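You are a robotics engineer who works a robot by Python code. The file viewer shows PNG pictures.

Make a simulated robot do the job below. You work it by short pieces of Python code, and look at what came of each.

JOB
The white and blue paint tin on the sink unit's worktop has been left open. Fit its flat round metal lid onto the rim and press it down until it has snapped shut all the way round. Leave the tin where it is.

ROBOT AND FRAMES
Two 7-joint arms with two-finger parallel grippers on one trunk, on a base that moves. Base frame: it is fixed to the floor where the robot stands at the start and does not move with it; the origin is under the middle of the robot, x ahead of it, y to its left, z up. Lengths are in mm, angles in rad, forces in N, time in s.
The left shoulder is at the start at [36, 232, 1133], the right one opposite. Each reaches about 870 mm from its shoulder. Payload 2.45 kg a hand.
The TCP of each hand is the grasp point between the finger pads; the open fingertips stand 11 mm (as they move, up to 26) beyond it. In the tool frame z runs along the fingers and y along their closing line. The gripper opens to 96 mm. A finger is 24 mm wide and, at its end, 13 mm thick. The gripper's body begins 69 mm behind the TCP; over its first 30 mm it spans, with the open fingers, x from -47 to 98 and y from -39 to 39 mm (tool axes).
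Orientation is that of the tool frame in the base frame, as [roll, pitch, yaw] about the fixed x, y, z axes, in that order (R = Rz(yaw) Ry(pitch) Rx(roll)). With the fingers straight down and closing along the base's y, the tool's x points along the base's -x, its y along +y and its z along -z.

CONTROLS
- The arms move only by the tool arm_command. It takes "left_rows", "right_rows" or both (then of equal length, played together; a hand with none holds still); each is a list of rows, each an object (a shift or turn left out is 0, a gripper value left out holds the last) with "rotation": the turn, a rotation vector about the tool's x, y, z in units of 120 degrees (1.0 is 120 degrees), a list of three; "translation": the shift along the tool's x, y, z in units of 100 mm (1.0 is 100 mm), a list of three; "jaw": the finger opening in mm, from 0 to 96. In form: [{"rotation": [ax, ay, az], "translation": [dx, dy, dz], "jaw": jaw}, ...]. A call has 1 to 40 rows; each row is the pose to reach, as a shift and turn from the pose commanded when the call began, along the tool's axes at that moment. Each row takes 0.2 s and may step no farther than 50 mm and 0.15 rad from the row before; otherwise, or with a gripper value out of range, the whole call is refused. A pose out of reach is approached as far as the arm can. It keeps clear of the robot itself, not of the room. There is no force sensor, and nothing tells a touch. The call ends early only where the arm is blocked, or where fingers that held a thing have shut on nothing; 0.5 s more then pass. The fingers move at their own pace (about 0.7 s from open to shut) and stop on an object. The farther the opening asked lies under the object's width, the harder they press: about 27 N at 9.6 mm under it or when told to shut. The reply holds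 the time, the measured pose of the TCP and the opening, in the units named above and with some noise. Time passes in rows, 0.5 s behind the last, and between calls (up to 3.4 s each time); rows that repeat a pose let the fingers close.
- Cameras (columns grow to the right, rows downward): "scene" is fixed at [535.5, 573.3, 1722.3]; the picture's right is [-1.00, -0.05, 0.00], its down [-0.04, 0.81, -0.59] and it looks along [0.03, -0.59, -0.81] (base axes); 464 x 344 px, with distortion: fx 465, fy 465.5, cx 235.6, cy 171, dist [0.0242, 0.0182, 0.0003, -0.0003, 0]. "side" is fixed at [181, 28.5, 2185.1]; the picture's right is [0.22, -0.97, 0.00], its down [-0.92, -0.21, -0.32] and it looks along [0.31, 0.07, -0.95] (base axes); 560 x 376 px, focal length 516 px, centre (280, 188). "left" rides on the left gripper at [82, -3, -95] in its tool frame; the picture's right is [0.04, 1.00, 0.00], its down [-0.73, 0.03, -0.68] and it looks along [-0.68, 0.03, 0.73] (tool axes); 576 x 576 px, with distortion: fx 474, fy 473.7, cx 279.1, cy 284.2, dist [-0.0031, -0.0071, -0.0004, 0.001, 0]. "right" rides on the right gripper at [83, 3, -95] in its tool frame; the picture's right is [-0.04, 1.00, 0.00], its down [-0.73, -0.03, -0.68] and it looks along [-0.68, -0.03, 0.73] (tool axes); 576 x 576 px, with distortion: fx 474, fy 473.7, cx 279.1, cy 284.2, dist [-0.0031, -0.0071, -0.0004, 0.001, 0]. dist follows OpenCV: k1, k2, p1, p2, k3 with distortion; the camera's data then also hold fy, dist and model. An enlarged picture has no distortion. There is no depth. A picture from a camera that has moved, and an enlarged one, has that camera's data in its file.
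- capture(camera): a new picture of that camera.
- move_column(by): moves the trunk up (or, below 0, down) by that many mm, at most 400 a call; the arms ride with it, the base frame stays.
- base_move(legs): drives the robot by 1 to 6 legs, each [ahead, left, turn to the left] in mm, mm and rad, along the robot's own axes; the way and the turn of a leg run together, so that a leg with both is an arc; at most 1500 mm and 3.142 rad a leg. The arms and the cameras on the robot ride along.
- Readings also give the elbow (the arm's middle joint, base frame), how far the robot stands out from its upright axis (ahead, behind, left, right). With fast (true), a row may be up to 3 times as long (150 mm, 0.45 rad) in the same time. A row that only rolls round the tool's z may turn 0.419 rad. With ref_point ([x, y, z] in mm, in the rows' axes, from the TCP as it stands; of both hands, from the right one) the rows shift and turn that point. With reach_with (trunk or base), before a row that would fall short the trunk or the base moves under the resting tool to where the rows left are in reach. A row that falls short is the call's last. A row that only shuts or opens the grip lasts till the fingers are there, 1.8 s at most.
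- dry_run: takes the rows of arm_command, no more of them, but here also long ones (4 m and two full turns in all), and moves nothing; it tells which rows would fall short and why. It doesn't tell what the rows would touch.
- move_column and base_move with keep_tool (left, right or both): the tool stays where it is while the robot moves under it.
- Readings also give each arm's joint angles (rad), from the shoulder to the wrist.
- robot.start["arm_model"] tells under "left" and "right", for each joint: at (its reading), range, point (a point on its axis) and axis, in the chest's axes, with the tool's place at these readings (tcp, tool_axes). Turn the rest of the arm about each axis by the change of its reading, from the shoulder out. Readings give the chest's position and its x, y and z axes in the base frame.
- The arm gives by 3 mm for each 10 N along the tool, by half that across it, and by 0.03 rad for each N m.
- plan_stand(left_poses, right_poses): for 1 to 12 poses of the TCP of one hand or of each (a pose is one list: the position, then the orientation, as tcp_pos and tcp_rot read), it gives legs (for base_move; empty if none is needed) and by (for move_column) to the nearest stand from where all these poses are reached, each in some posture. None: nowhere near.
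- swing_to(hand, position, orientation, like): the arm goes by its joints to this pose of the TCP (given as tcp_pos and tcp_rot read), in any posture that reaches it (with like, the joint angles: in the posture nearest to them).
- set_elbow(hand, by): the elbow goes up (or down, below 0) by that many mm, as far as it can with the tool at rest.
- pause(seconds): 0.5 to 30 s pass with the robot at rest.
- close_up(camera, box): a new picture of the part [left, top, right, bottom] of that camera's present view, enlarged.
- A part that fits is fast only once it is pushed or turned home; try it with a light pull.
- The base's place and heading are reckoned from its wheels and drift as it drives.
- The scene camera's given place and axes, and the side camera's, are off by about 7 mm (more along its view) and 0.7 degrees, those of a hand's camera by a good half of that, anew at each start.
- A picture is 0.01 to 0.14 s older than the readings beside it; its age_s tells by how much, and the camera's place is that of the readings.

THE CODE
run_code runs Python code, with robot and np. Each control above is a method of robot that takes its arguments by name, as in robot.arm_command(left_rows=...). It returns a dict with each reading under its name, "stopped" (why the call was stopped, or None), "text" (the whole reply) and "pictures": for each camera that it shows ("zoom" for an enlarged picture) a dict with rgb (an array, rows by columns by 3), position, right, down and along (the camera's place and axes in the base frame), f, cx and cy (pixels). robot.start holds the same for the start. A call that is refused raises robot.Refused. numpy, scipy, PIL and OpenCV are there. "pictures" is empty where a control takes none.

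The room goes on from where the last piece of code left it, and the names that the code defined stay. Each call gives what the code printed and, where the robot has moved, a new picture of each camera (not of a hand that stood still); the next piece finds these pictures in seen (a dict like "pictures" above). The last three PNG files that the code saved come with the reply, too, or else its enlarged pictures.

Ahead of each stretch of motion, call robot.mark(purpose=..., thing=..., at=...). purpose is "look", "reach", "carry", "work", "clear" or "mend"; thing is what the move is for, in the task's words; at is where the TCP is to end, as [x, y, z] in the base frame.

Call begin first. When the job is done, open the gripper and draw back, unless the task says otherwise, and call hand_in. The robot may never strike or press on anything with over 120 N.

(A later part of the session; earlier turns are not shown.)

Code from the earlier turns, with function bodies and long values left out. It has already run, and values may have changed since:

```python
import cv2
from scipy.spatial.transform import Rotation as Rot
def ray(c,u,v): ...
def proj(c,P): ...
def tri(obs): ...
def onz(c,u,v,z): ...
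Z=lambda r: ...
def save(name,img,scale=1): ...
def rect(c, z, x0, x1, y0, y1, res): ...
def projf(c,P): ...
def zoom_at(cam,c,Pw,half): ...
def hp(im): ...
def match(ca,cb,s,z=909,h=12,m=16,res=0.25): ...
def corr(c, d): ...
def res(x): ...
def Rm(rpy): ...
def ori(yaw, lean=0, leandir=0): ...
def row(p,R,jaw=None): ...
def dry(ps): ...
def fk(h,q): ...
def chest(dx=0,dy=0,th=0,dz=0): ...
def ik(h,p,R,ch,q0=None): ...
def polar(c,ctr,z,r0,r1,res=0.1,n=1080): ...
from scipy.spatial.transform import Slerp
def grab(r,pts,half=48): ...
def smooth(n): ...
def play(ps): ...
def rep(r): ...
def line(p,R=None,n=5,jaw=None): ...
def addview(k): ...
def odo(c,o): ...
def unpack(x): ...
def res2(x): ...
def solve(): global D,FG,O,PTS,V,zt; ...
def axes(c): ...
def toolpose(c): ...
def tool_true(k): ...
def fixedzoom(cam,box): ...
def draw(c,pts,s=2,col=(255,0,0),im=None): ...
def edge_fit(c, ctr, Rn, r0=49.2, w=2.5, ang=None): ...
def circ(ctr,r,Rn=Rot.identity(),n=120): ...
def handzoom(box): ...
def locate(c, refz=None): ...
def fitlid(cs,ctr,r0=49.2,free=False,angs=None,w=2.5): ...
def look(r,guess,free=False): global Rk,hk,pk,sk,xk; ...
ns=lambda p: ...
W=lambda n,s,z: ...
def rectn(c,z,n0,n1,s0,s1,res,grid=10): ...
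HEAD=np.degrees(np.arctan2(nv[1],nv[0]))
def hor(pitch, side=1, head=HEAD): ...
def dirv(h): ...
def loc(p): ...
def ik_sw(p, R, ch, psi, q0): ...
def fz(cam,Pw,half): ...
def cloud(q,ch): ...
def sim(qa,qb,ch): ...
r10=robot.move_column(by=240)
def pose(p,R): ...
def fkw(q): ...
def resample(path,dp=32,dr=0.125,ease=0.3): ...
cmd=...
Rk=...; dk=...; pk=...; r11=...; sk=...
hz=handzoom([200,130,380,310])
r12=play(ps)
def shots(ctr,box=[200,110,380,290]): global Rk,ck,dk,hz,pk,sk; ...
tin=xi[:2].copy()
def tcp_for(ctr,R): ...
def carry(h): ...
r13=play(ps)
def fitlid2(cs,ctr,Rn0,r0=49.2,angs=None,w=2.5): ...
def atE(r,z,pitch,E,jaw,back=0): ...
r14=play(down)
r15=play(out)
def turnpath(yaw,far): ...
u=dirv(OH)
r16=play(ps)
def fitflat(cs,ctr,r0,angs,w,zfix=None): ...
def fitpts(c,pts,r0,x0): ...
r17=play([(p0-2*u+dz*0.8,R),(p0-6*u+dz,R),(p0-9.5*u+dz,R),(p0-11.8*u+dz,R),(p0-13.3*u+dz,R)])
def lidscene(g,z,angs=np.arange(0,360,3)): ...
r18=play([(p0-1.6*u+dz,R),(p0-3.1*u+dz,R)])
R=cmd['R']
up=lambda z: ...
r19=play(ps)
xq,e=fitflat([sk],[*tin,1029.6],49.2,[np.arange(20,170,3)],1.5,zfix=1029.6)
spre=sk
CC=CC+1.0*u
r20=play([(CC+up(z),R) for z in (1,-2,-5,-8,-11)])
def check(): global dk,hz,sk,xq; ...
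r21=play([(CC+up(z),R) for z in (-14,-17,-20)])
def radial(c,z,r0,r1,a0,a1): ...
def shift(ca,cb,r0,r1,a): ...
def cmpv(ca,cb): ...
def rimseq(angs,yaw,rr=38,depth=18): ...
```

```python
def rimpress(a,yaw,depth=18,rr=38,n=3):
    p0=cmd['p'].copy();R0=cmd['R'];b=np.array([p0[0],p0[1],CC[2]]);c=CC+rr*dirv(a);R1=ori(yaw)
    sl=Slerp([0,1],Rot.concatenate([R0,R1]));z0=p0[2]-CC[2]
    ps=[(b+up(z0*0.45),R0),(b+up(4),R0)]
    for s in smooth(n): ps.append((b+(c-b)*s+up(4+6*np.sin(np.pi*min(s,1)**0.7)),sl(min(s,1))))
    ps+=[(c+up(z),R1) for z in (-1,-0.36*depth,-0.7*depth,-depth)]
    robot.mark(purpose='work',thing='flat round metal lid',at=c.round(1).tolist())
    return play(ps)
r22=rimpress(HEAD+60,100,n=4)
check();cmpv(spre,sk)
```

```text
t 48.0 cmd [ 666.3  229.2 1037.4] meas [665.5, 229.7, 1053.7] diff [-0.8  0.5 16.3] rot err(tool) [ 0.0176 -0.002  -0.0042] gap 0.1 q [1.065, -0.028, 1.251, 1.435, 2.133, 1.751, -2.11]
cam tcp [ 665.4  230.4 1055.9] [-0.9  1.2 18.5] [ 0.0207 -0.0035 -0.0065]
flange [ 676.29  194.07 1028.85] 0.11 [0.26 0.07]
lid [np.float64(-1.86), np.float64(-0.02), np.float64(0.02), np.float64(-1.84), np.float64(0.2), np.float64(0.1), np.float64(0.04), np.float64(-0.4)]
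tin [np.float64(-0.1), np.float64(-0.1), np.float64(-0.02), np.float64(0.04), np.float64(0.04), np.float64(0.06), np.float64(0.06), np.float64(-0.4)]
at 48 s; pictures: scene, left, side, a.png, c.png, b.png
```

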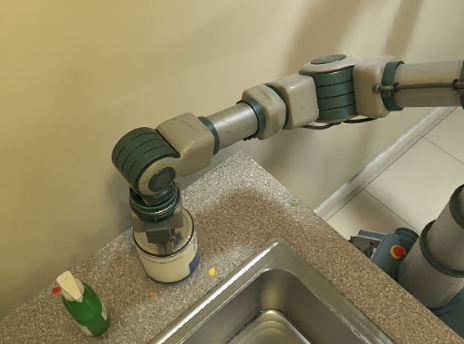

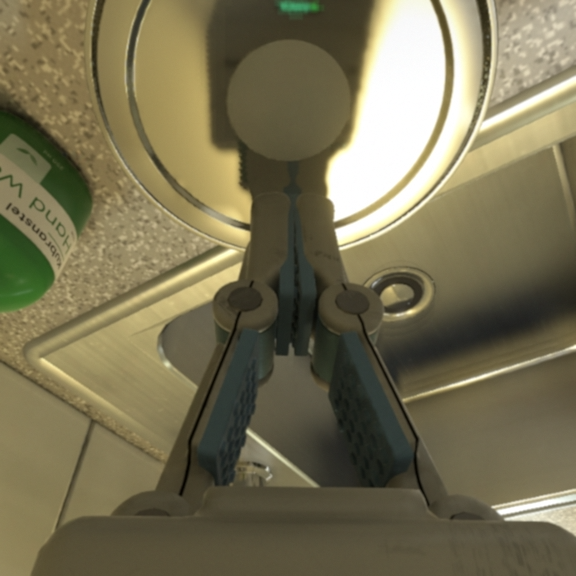

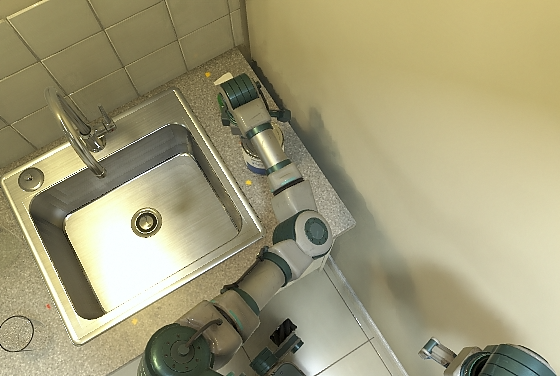

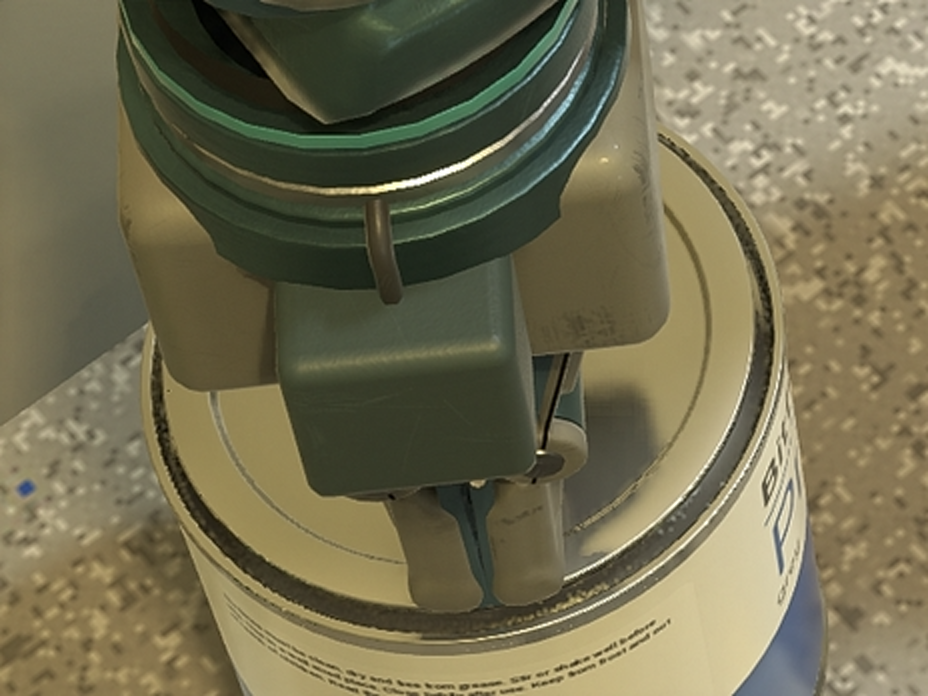

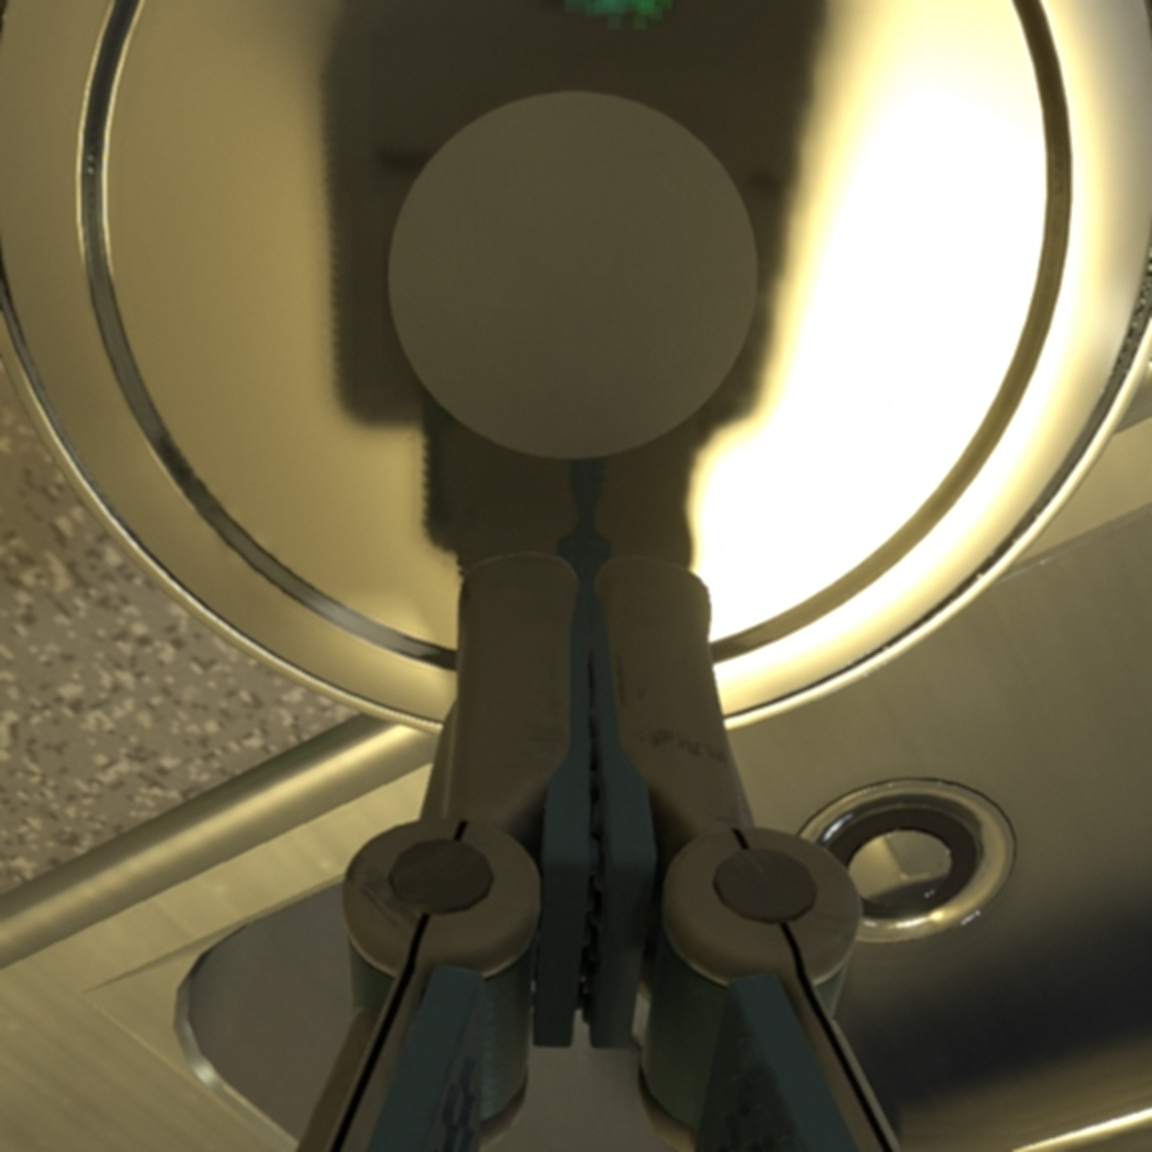

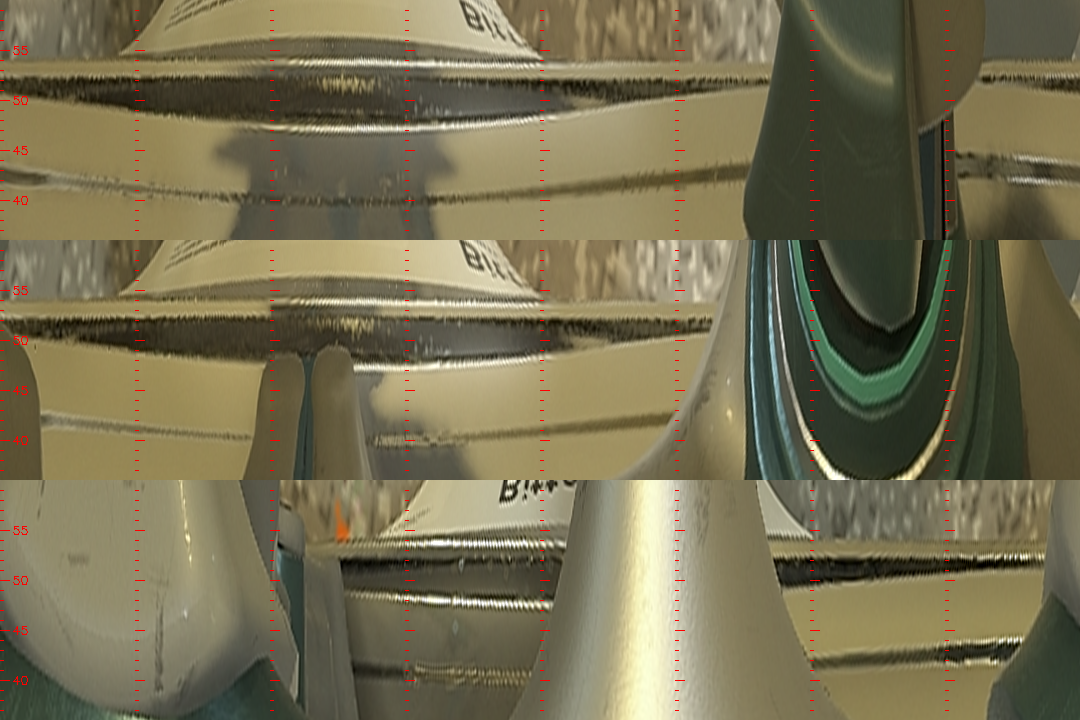

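```python
for n_,r in zip('10 11 12 13 14 15 16 17 18 19 20 21 22'.split(),(r10,r11,r12,r13,r14,r15,r16,r17,r18,r19,r20,r21,r22)):
    cR=np.array(r['chest axes']).T;cp=np.array(r['chest position']);a,B,pts=fk('left',r['left_joint angles'])
    com=cR@(0.2*pts[2]+0.3*pts[3]+0.15*pts[4]+0.25*pts[5]+0.1*(pts[6]+a)/2)+cp
    print(n_,r['chest axes'][2],r['chest position'],r['right_tcp_pos'],'com',com.round(),'fk-meas',(cR@a+cp-r['left_tcp_pos']).round(1),(Rm(r['left_tcp_rot']).inv()*Rot.from_matrix(cR@B)).as_rotvec().round(3))
xst,e=fitflat([hz],[*tin,1028.5],16.2,[np.arange(0,360,4)],4);print('sticker',xst,e,Rk.inv().apply(xst-pk))
```

```text
10 [0.0037, -0.0014, 1.0] [4.1, -1.9, 1371.4] [219.6, -223.6, 1375.2] com [ 396.  144. 1477.] fk-meas [-3.6  1.5  1.7] [ 0.004 -0.004  0.001]
11 [0.0018, -0.0015, 1.0] [1.1, -2.2, 1372.3] [219.3, -225.2, 1376.3] com [ 131.  152. 1037.] fk-meas [-2.7  0.9  0.9] [ 0.004 -0.003  0.001]
12 [0.002, -0.0016, 1.0] [1.3, -2.2, 1372.3] [219.4, -225.2, 1376.3] com [ 146.  146. 1036.] fk-meas [-3.6  0.5  1.6] [ 0.002  0.001 -0.   ]
13 [0.003, -0.0015, 1.0] [4.6, -1.4, 1372.2] [220.0, -224.9, 1376.7] com [ 290.  123. 1101.] fk-meas [-2.2  0.9  1.9] [0.001 0.001 0.   ]
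14 [0.0029, -0.0015, 1.0] [4.4, -1.4, 1372.2] [219.8, -224.9, 1376.7] com [ 293.  123. 1101.] fk-meas [-1.5  1.   1.8] [ 0.004  0.002 -0.001]
15 [0.0029, -0.0017, 1.0] [4.4, -1.7, 1372.2] [219.7, -225.1, 1376.7] com [ 294.  103. 1130.] fk-meas [-1.5  2.   1.9] [ 0.003  0.    -0.002]
16 [0.0046, -0.001, 1.0] [6.3, -0.2, 1371.5] [219.8, -223.1, 1377.0] com [ 521.  169. 1248.] fk-meas [-1.   0.3  4.1] [0.001 0.002 0.001]
17 [0.0044, -0.001, 1.0] [6.1, -0.3, 1371.5] [219.7, -223.1, 1377.0] com [ 513.  163. 1242.] fk-meas [-1.7  1.8  2.4] [ 0.001  0.003 -0.001]
18 [0.0043, -0.0011, 1.0] [6.0, -0.3, 1371.5] [219.6, -223.1, 1377.0] com [ 511.  161. 1242.] fk-meas [-2.4  3.5  3.2] [ 0.003 -0.001 -0.   ]
19 [0.004, -0.0016, 1.0] [5.7, -2.3, 1371.2] [219.6, -223.4, 1376.7] com [ 474.  113. 1245.] fk-meas [-2.7  2.1 -0.1] [-0.001  0.     0.001]
20 [0.0012, -0.0023, 1.0] [2.0, -3.3, 1372.9] [216.1, -224.2, 1377.4] com [ 472.  113. 1244.] fk-meas [-1.1 -0.6  2.4] [0.    0.002 0.001]
21 [-0.0014, -0.0029, 1.0] [-3.1, -3.5, 1373.3] [214.2, -226.2, 1375.5] com [ 468.  114. 1245.] fk-meas [-2.4  1.5  3.5] [ 0.004 -0.001 -0.003]
22 [-0.0002, -0.0031, 1.0] [-0.7, -3.5, 1373.4] [215.1, -225.3, 1377.5] com [ 469.  135. 1243.] fk-meas [-3.2  2.2  4.5] [ 0.004  0.    -0.   ]
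sticker [ 675.46255421  193.89926745 1028.58878379] 0.0030450994305368795 [37.83835196 -2.76175828 27.29106502]
at 48 s; pictures: none, as the robot has not moved
```

```python
p0=cmd['p'].copy();R=cmd['R'];b=np.array([p0[0],p0[1],CC[2]]);v=dirv(190);c=CC+69*v
ps=[(b+up(-8),R),(b+up(4),R)]+[(b+(c-b)*s+up(z),R) for s,z in ((0.12,9),(0.42,11),(0.75,10),(0.96,6),(1,0))]
ps+=[(CC+r_*v+up(-2.4),R) for r_ in (66,62.5,59.5)]
print(dry(ps))
robot.mark(purpose='work',thing='flat round metal lid',at=ps[-1][0].round(1).tolist())
r23=play(ps)
shots([*tin,1026],box=[0,60,340,400]);cmpv(spre,sk)
xst,e=fitflat([hz],[*(tin-1.5*v[:2]),1028.5],16.2,[np.arange(0,360,4)],4);print('sticker',xst,e,Rk.inv().apply(xst-pk))
save('b.png',np.vstack([polar(spre,tin,1026,36,60),polar(sk,tin,1026,36,60),polar(dk,tin,1026,36,60)]))
```

```text
every row is in reach
t 51.1 cmd [ 617.3  182.1 1053. ] meas [615.8, 184.0, 1054.6] diff [-1.5  1.9  1.6] rot err(tool) [-0.0016 -0.002  -0.0043] gap 0.1 q [1.065, -0.237, 1.281, 1.676, 2.053, 1.761, -2.164]
cam tcp [ 615.2  183.7 1054.2] [-2.1  1.5  1.2] [ 0.0015 -0.0016 -0.0039]
lid [np.float64(0.0), np.float64(0.0), np.float64(-0.02), np.float64(0.0), np.float64(0.02), np.float64(0.04), np.float64(-0.04), np.float64(-0.04)]
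tin [np.float64(-0.06), np.float64(-0.06), np.float64(-0.04), np.float64(-0.04), np.float64(0.04), np.float64(-0.02), np.float64(1.0), np.float64(-0.4)]
sticker [ 675.22390015  194.46006771 1027.03876347] 0.04591061484015668 [  0.0667545  -60.91706052  27.27444191]
at 51 s; pictures: scene, right, left, side, a.png, c.png, b.png
```

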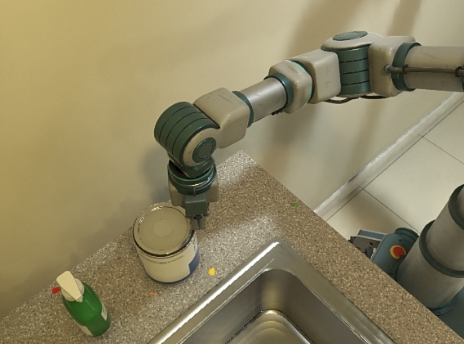

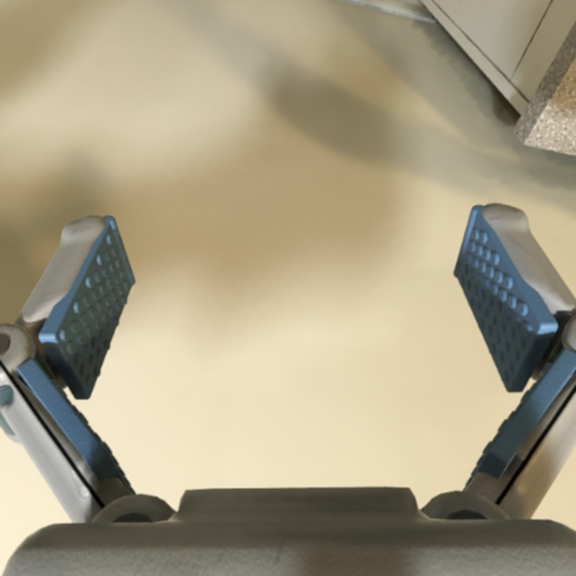

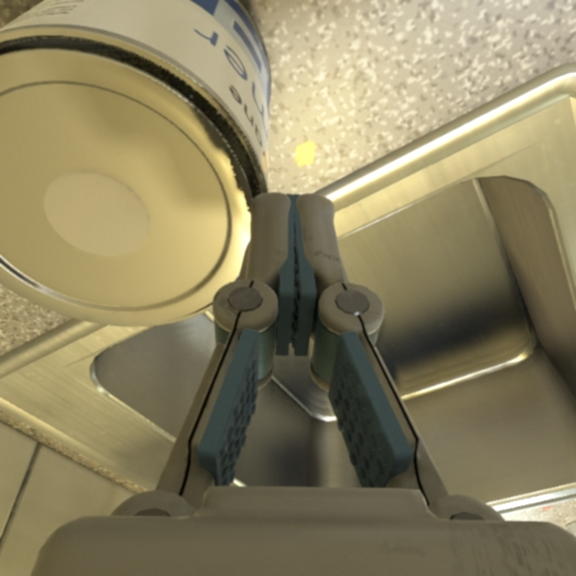

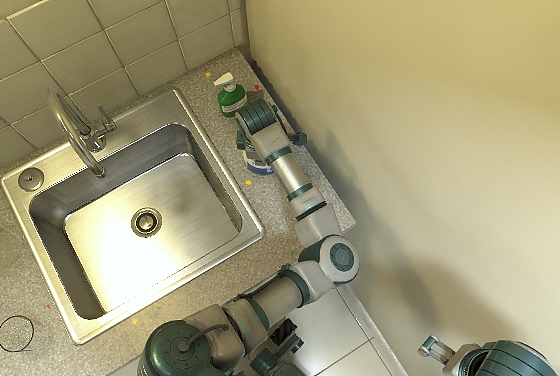

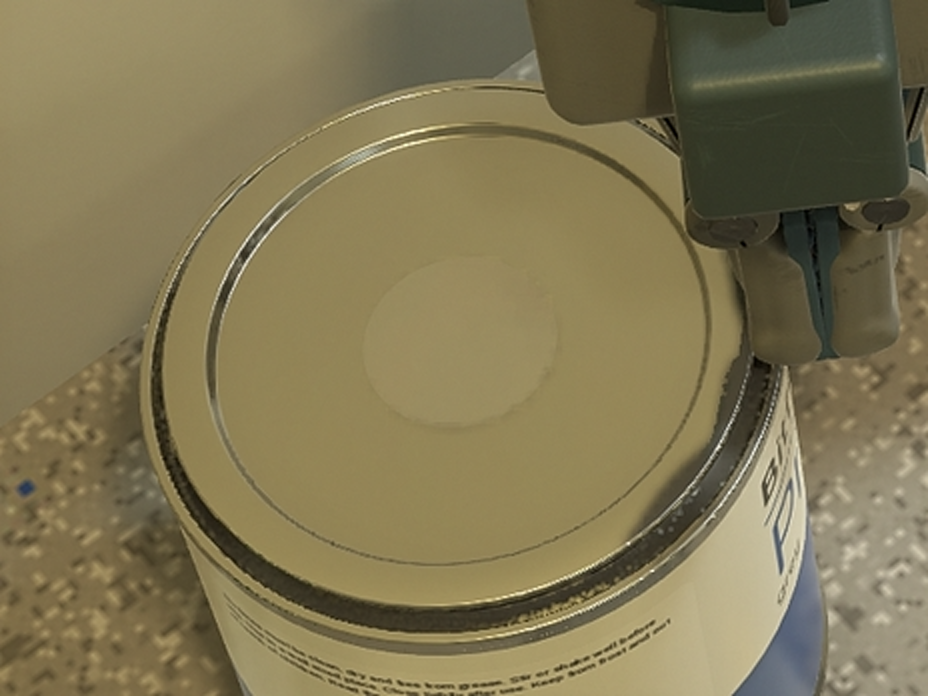

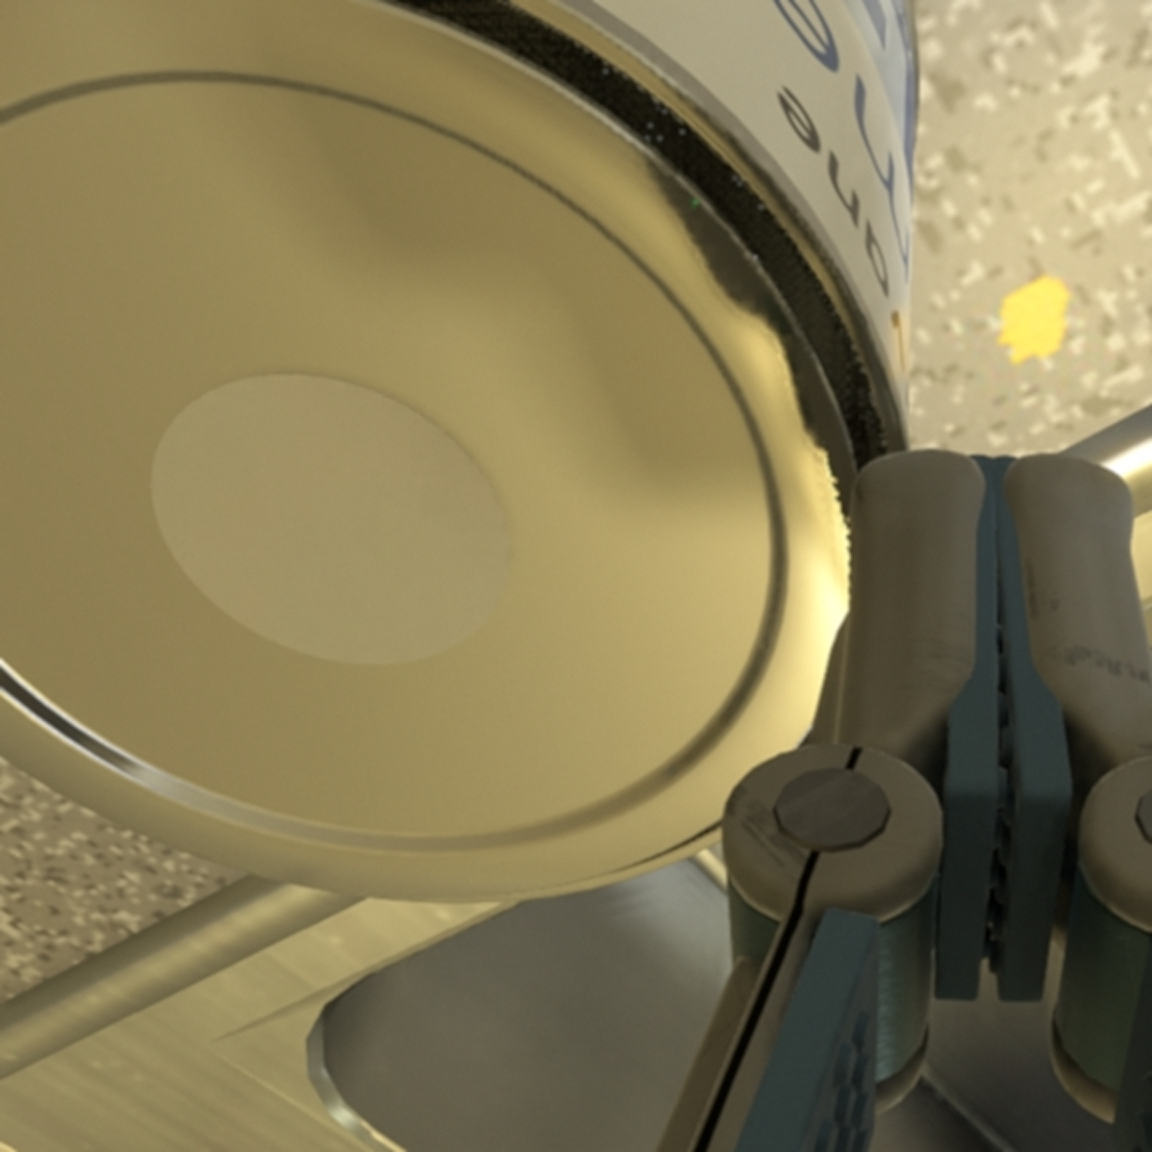

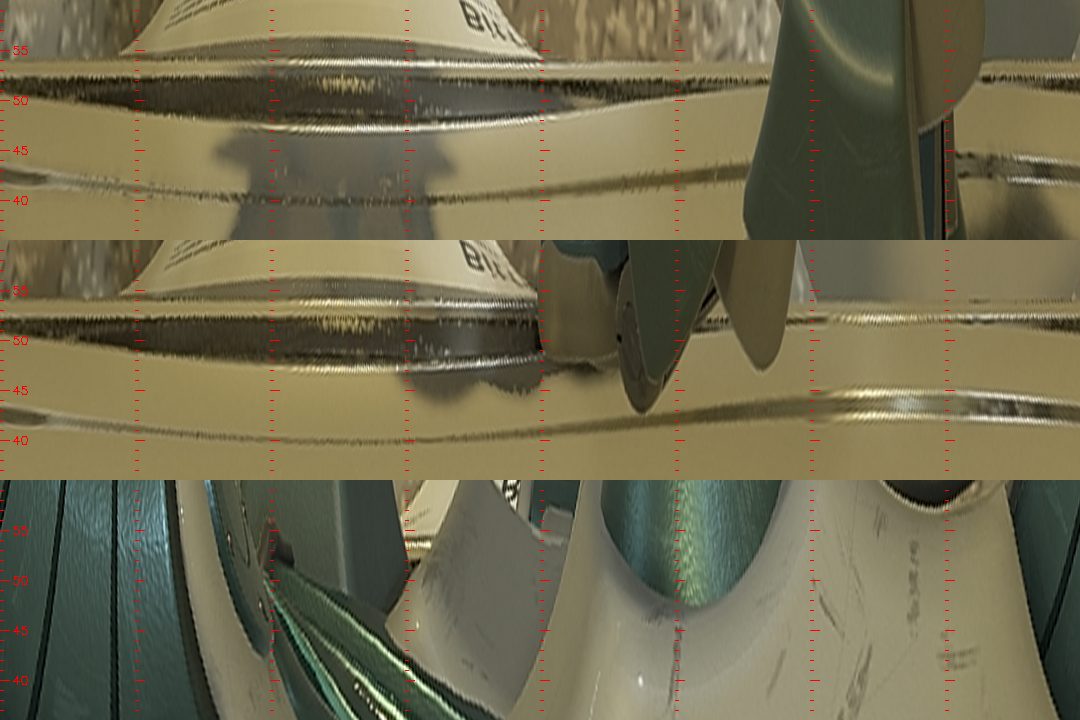

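```python
s23=sk
p0=cmd['p'].copy()
robot.mark(purpose='work',thing='flat round metal lid',at=(p0-1.5*v+up(-2)).round(1).tolist())
r24=play([(p0+up(-1.8)+0.5*v,R),(p0-1.5*v+up(-2),R)])
shots([*tin,1026],box=[0,60,340,400]);cmpv(s23,sk)
xst,e=fitflat([hz],[*(tin-1.5*v[:2]),1028],16.2,[np.arange(0,360,4)],4);print('sticker',xst,e,Rk.inv().apply(xst-pk))
save('b.png',np.vstack([polar(s23,tin,1026,36,60),polar(sk,tin,1026,36,60)]))
```

```text
t 51.7 cmd [ 618.8  182.4 1051. ] meas [616.1, 182.7, 1053.9] diff [-2.7  0.3  2.9] rot err(tool) [ 0.0006 -0.002  -0.0043] gap 0.1 q [1.066, -0.232, 1.281, 1.665, 2.053, 1.758, -2.157]
cam tcp [ 617.2  182.9 1055.4] [-1.6  0.5  4.4] [ 0.0012 -0.0013 -0.0056]
lid [np.float64(0.28), np.float64(0.24), np.float64(0.16), np.float64(-0.16), np.float64(-0.24), np.float64(-0.34), np.float64(-0.28), np.float64(0.28)]
tin [np.float64(0.28), np.float64(0.26), np.float64(0.16), np.float64(-0.14), np.float64(-0.24), np.float64(-0.28), np.float64(-1.16), np.float64(0.3)]
sticker [ 676.30527498  193.62625444 1028.33843283] 0.04787707886251624 [  0.08416344 -60.06199727  27.13834157]
at 52 s; pictures: scene, side, a.png, c.png, b.png
```

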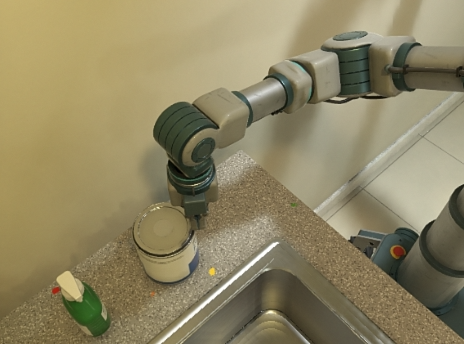

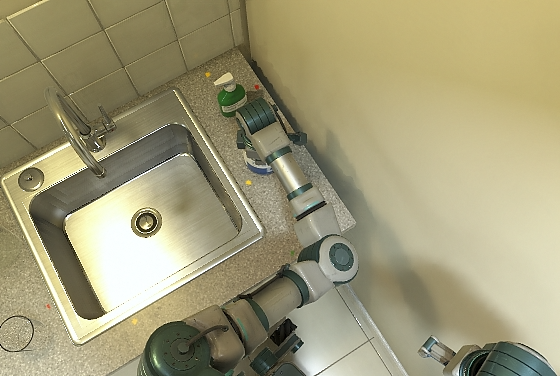

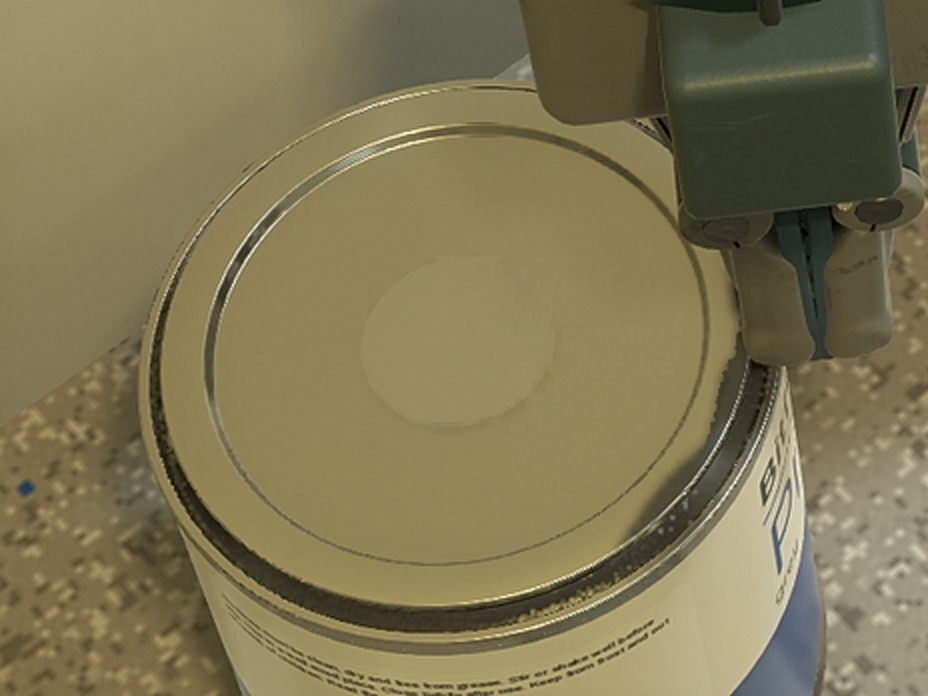

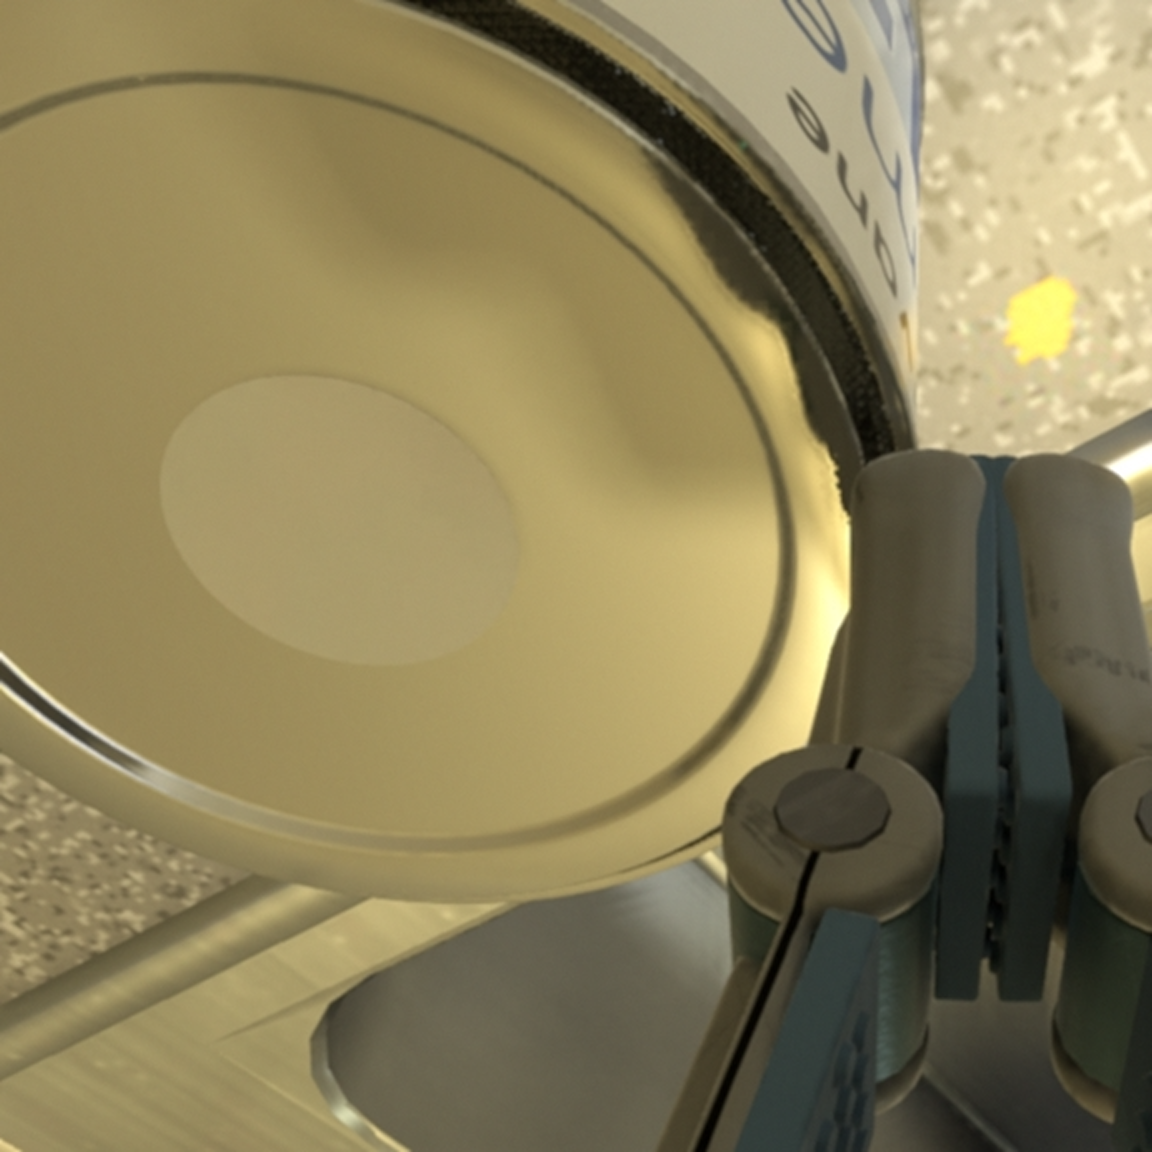

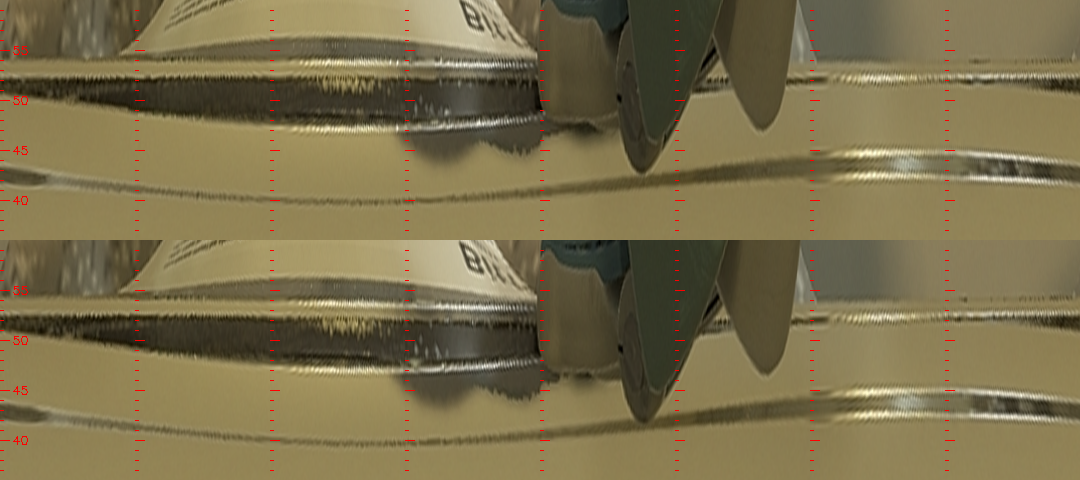

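```python
s24=sk
zz=cmd['p'][2]-CC[2]
robot.mark(purpose='work',thing='flat round metal lid',at=(CC+58.5*v+up(zz)).round(1).tolist())
r25=play([(CC+62*v+up(zz+2),R),(CC+66*v+up(zz),R),(CC+62*v+up(zz),R),(CC+58.5*v+up(zz),R)])
shots([*tin,1026],box=[0,60,340,400]);cmpv(s23,sk)
xst,e=fitflat([hz],[*(tin-1.5*v[:2]),1028],16.2,[np.arange(0,360,4)],4);print('sticker',xst,e,Rk.inv().apply(xst-pk))
save('b.png',np.vstack([polar(s23,tin,1026,36,60),polar(sk,tin,1026,36,60)]))
```

```text
t 52.9 cmd [ 618.3  182.3 1051. ] meas [617.0, 182.7, 1051.5] diff [-1.3  0.4  0.5] rot err(tool) [-0.0036 -0.002  -0.0043] gap 0.1 q [1.063, -0.234, 1.283, 1.665, 2.056, 1.756, -2.157]
cam tcp [ 617.9  182.7 1052.3] [-0.4  0.4  1.3] [-0.0026 -0.0027 -0.0035]
lid [np.float64(4.0), np.float64(3.64), np.float64(2.28), np.float64(-1.76), np.float64(-3.28), np.float64(-3.98), np.float64(-3.72), np.float64(3.74)]
tin [np.float64(4.0), np.float64(3.68), np.float64(2.46), np.float64(-1.7), np.float64(-3.38), np.float64(-3.96), np.float64(-1.86), np.float64(3.84)]
sticker [ 680.39528654  194.1920323  1028.17243351] 0.00783842809377333 [ -0.15850012 -63.64487812  23.99213493]
at 53 s; pictures: scene, left, side, a.png, c.png, b.png
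```

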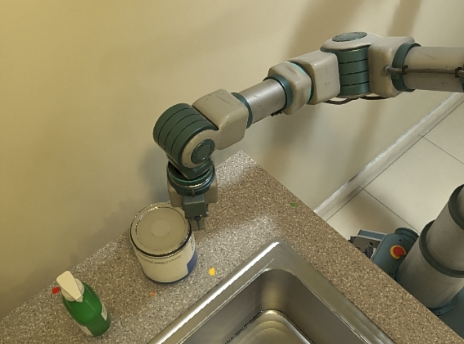

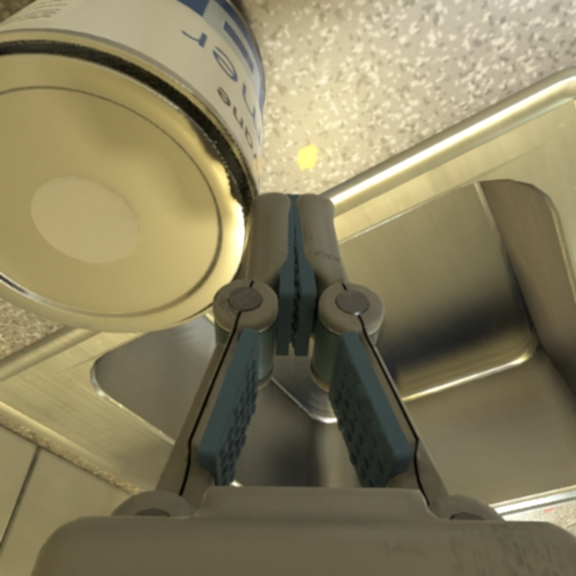

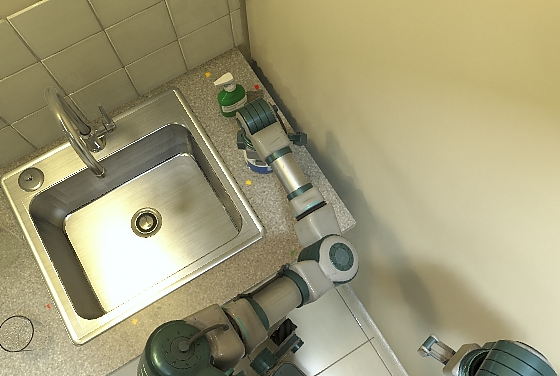

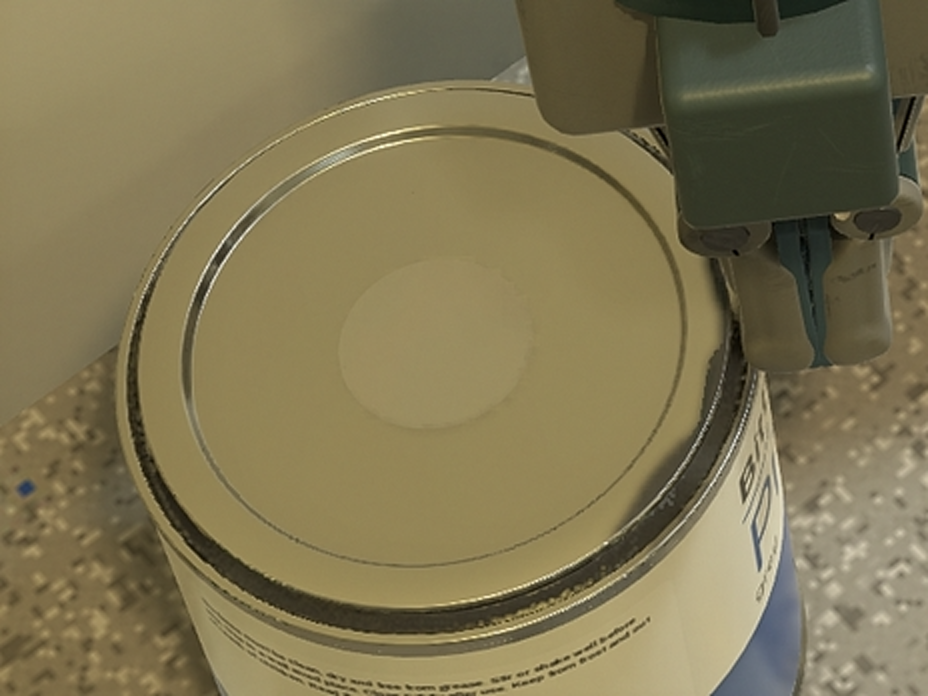

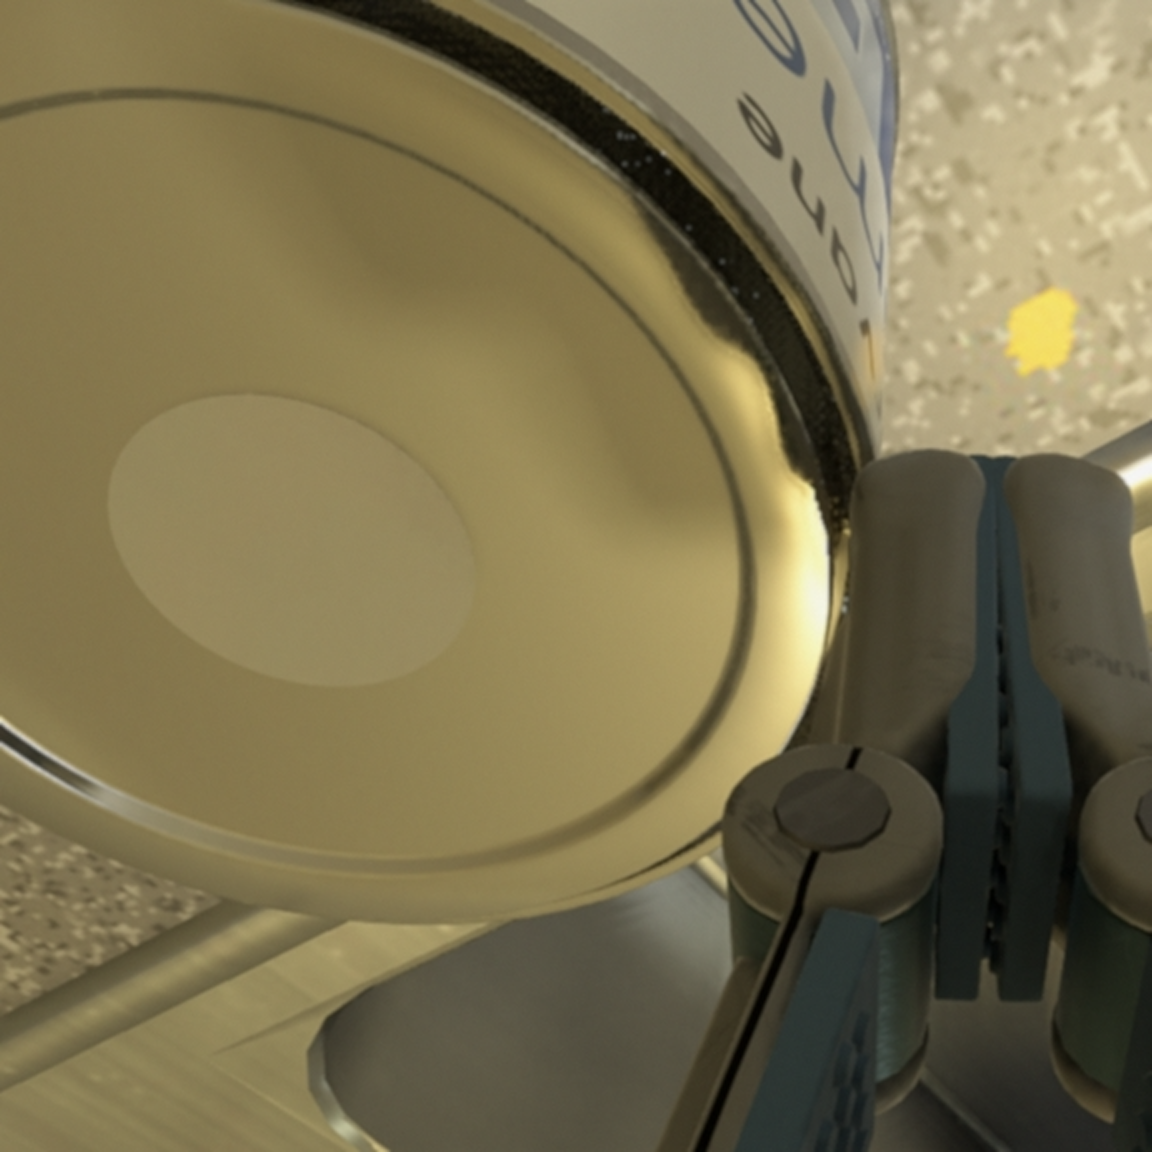

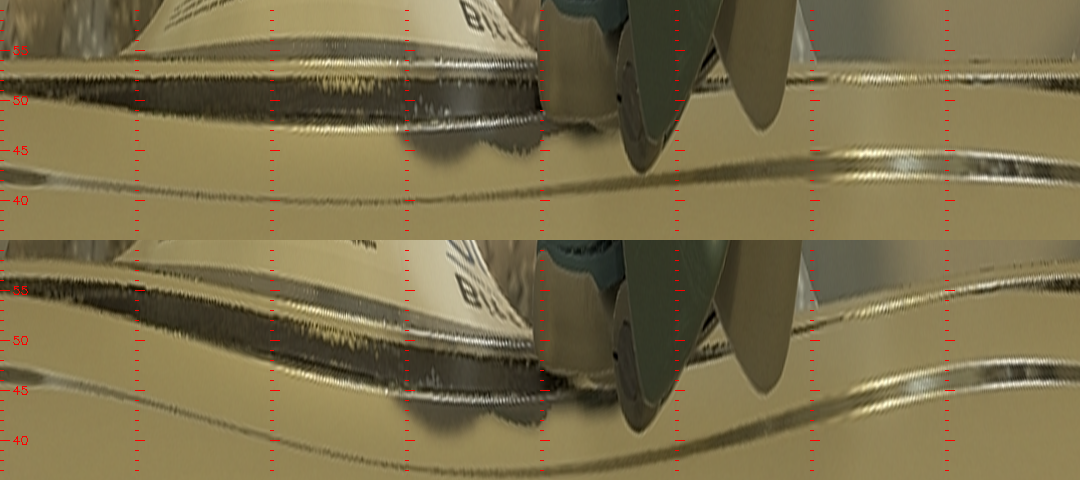

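```python
tin0=tin.copy();mv=np.array([4.0,0.45,0]);tin=tin+mv[:2];CC=CC+mv+[0.5,0,0]
p0=cmd['p'].copy()
robot.mark(purpose='work',thing='flat round metal lid',at=CC.round(1).tolist())
ps=[(p0+3*v+up(2),R),(CC+64*v+up(8),R),(CC+48*v+up(11),R),(CC+24*v+up(11),R),(CC+6*v+up(8),R),(CC+up(3),R)]+[(CC+up(z),R) for z in (-2,-8,-14,-19,-23,-25.5)]
r26=play(ps)
shots([*tin,1026],box=[100,10,480,390])
xq,e=fitflat([sk,dk],[*tin,1029],49.2,[np.arange(20,190,3),np.arange(70,200,3)],1.5);print('flange',xq.round(2),round(e,2),(xq[:2]-tin).round(2),r26['chest axes'][2])
save('b.png',np.vstack([polar(spre,tin0,1026,36,60),polar(sk,tin,1026,36,60),polar(dk,tin,1026,36,60)]))
```

```text
t 55.5 cmd [ 680.4  192.9 1029.9] meas [679.3, 195.0, 1054.4] diff [-1.1  2.1 24.5] rot err(tool) [ 0.0206 -0.0031 -0.0052] gap 0.1 q [1.124, -0.066, 1.288, 1.347, 2.07, 1.681, -2.028]
cam tcp [ 680.3  194.5 1054.5] [-0.1  1.6 24.6] [ 0.0197 -0.0042 -0.0065]
flange [ 680.34  194.43 1028.9 ] 0.05 [ 0.31 -0.02] [-0.0036, -0.0036, 1.0]
at 56 s; pictures: scene, right, left, side, a.png, c.png, b.png
```

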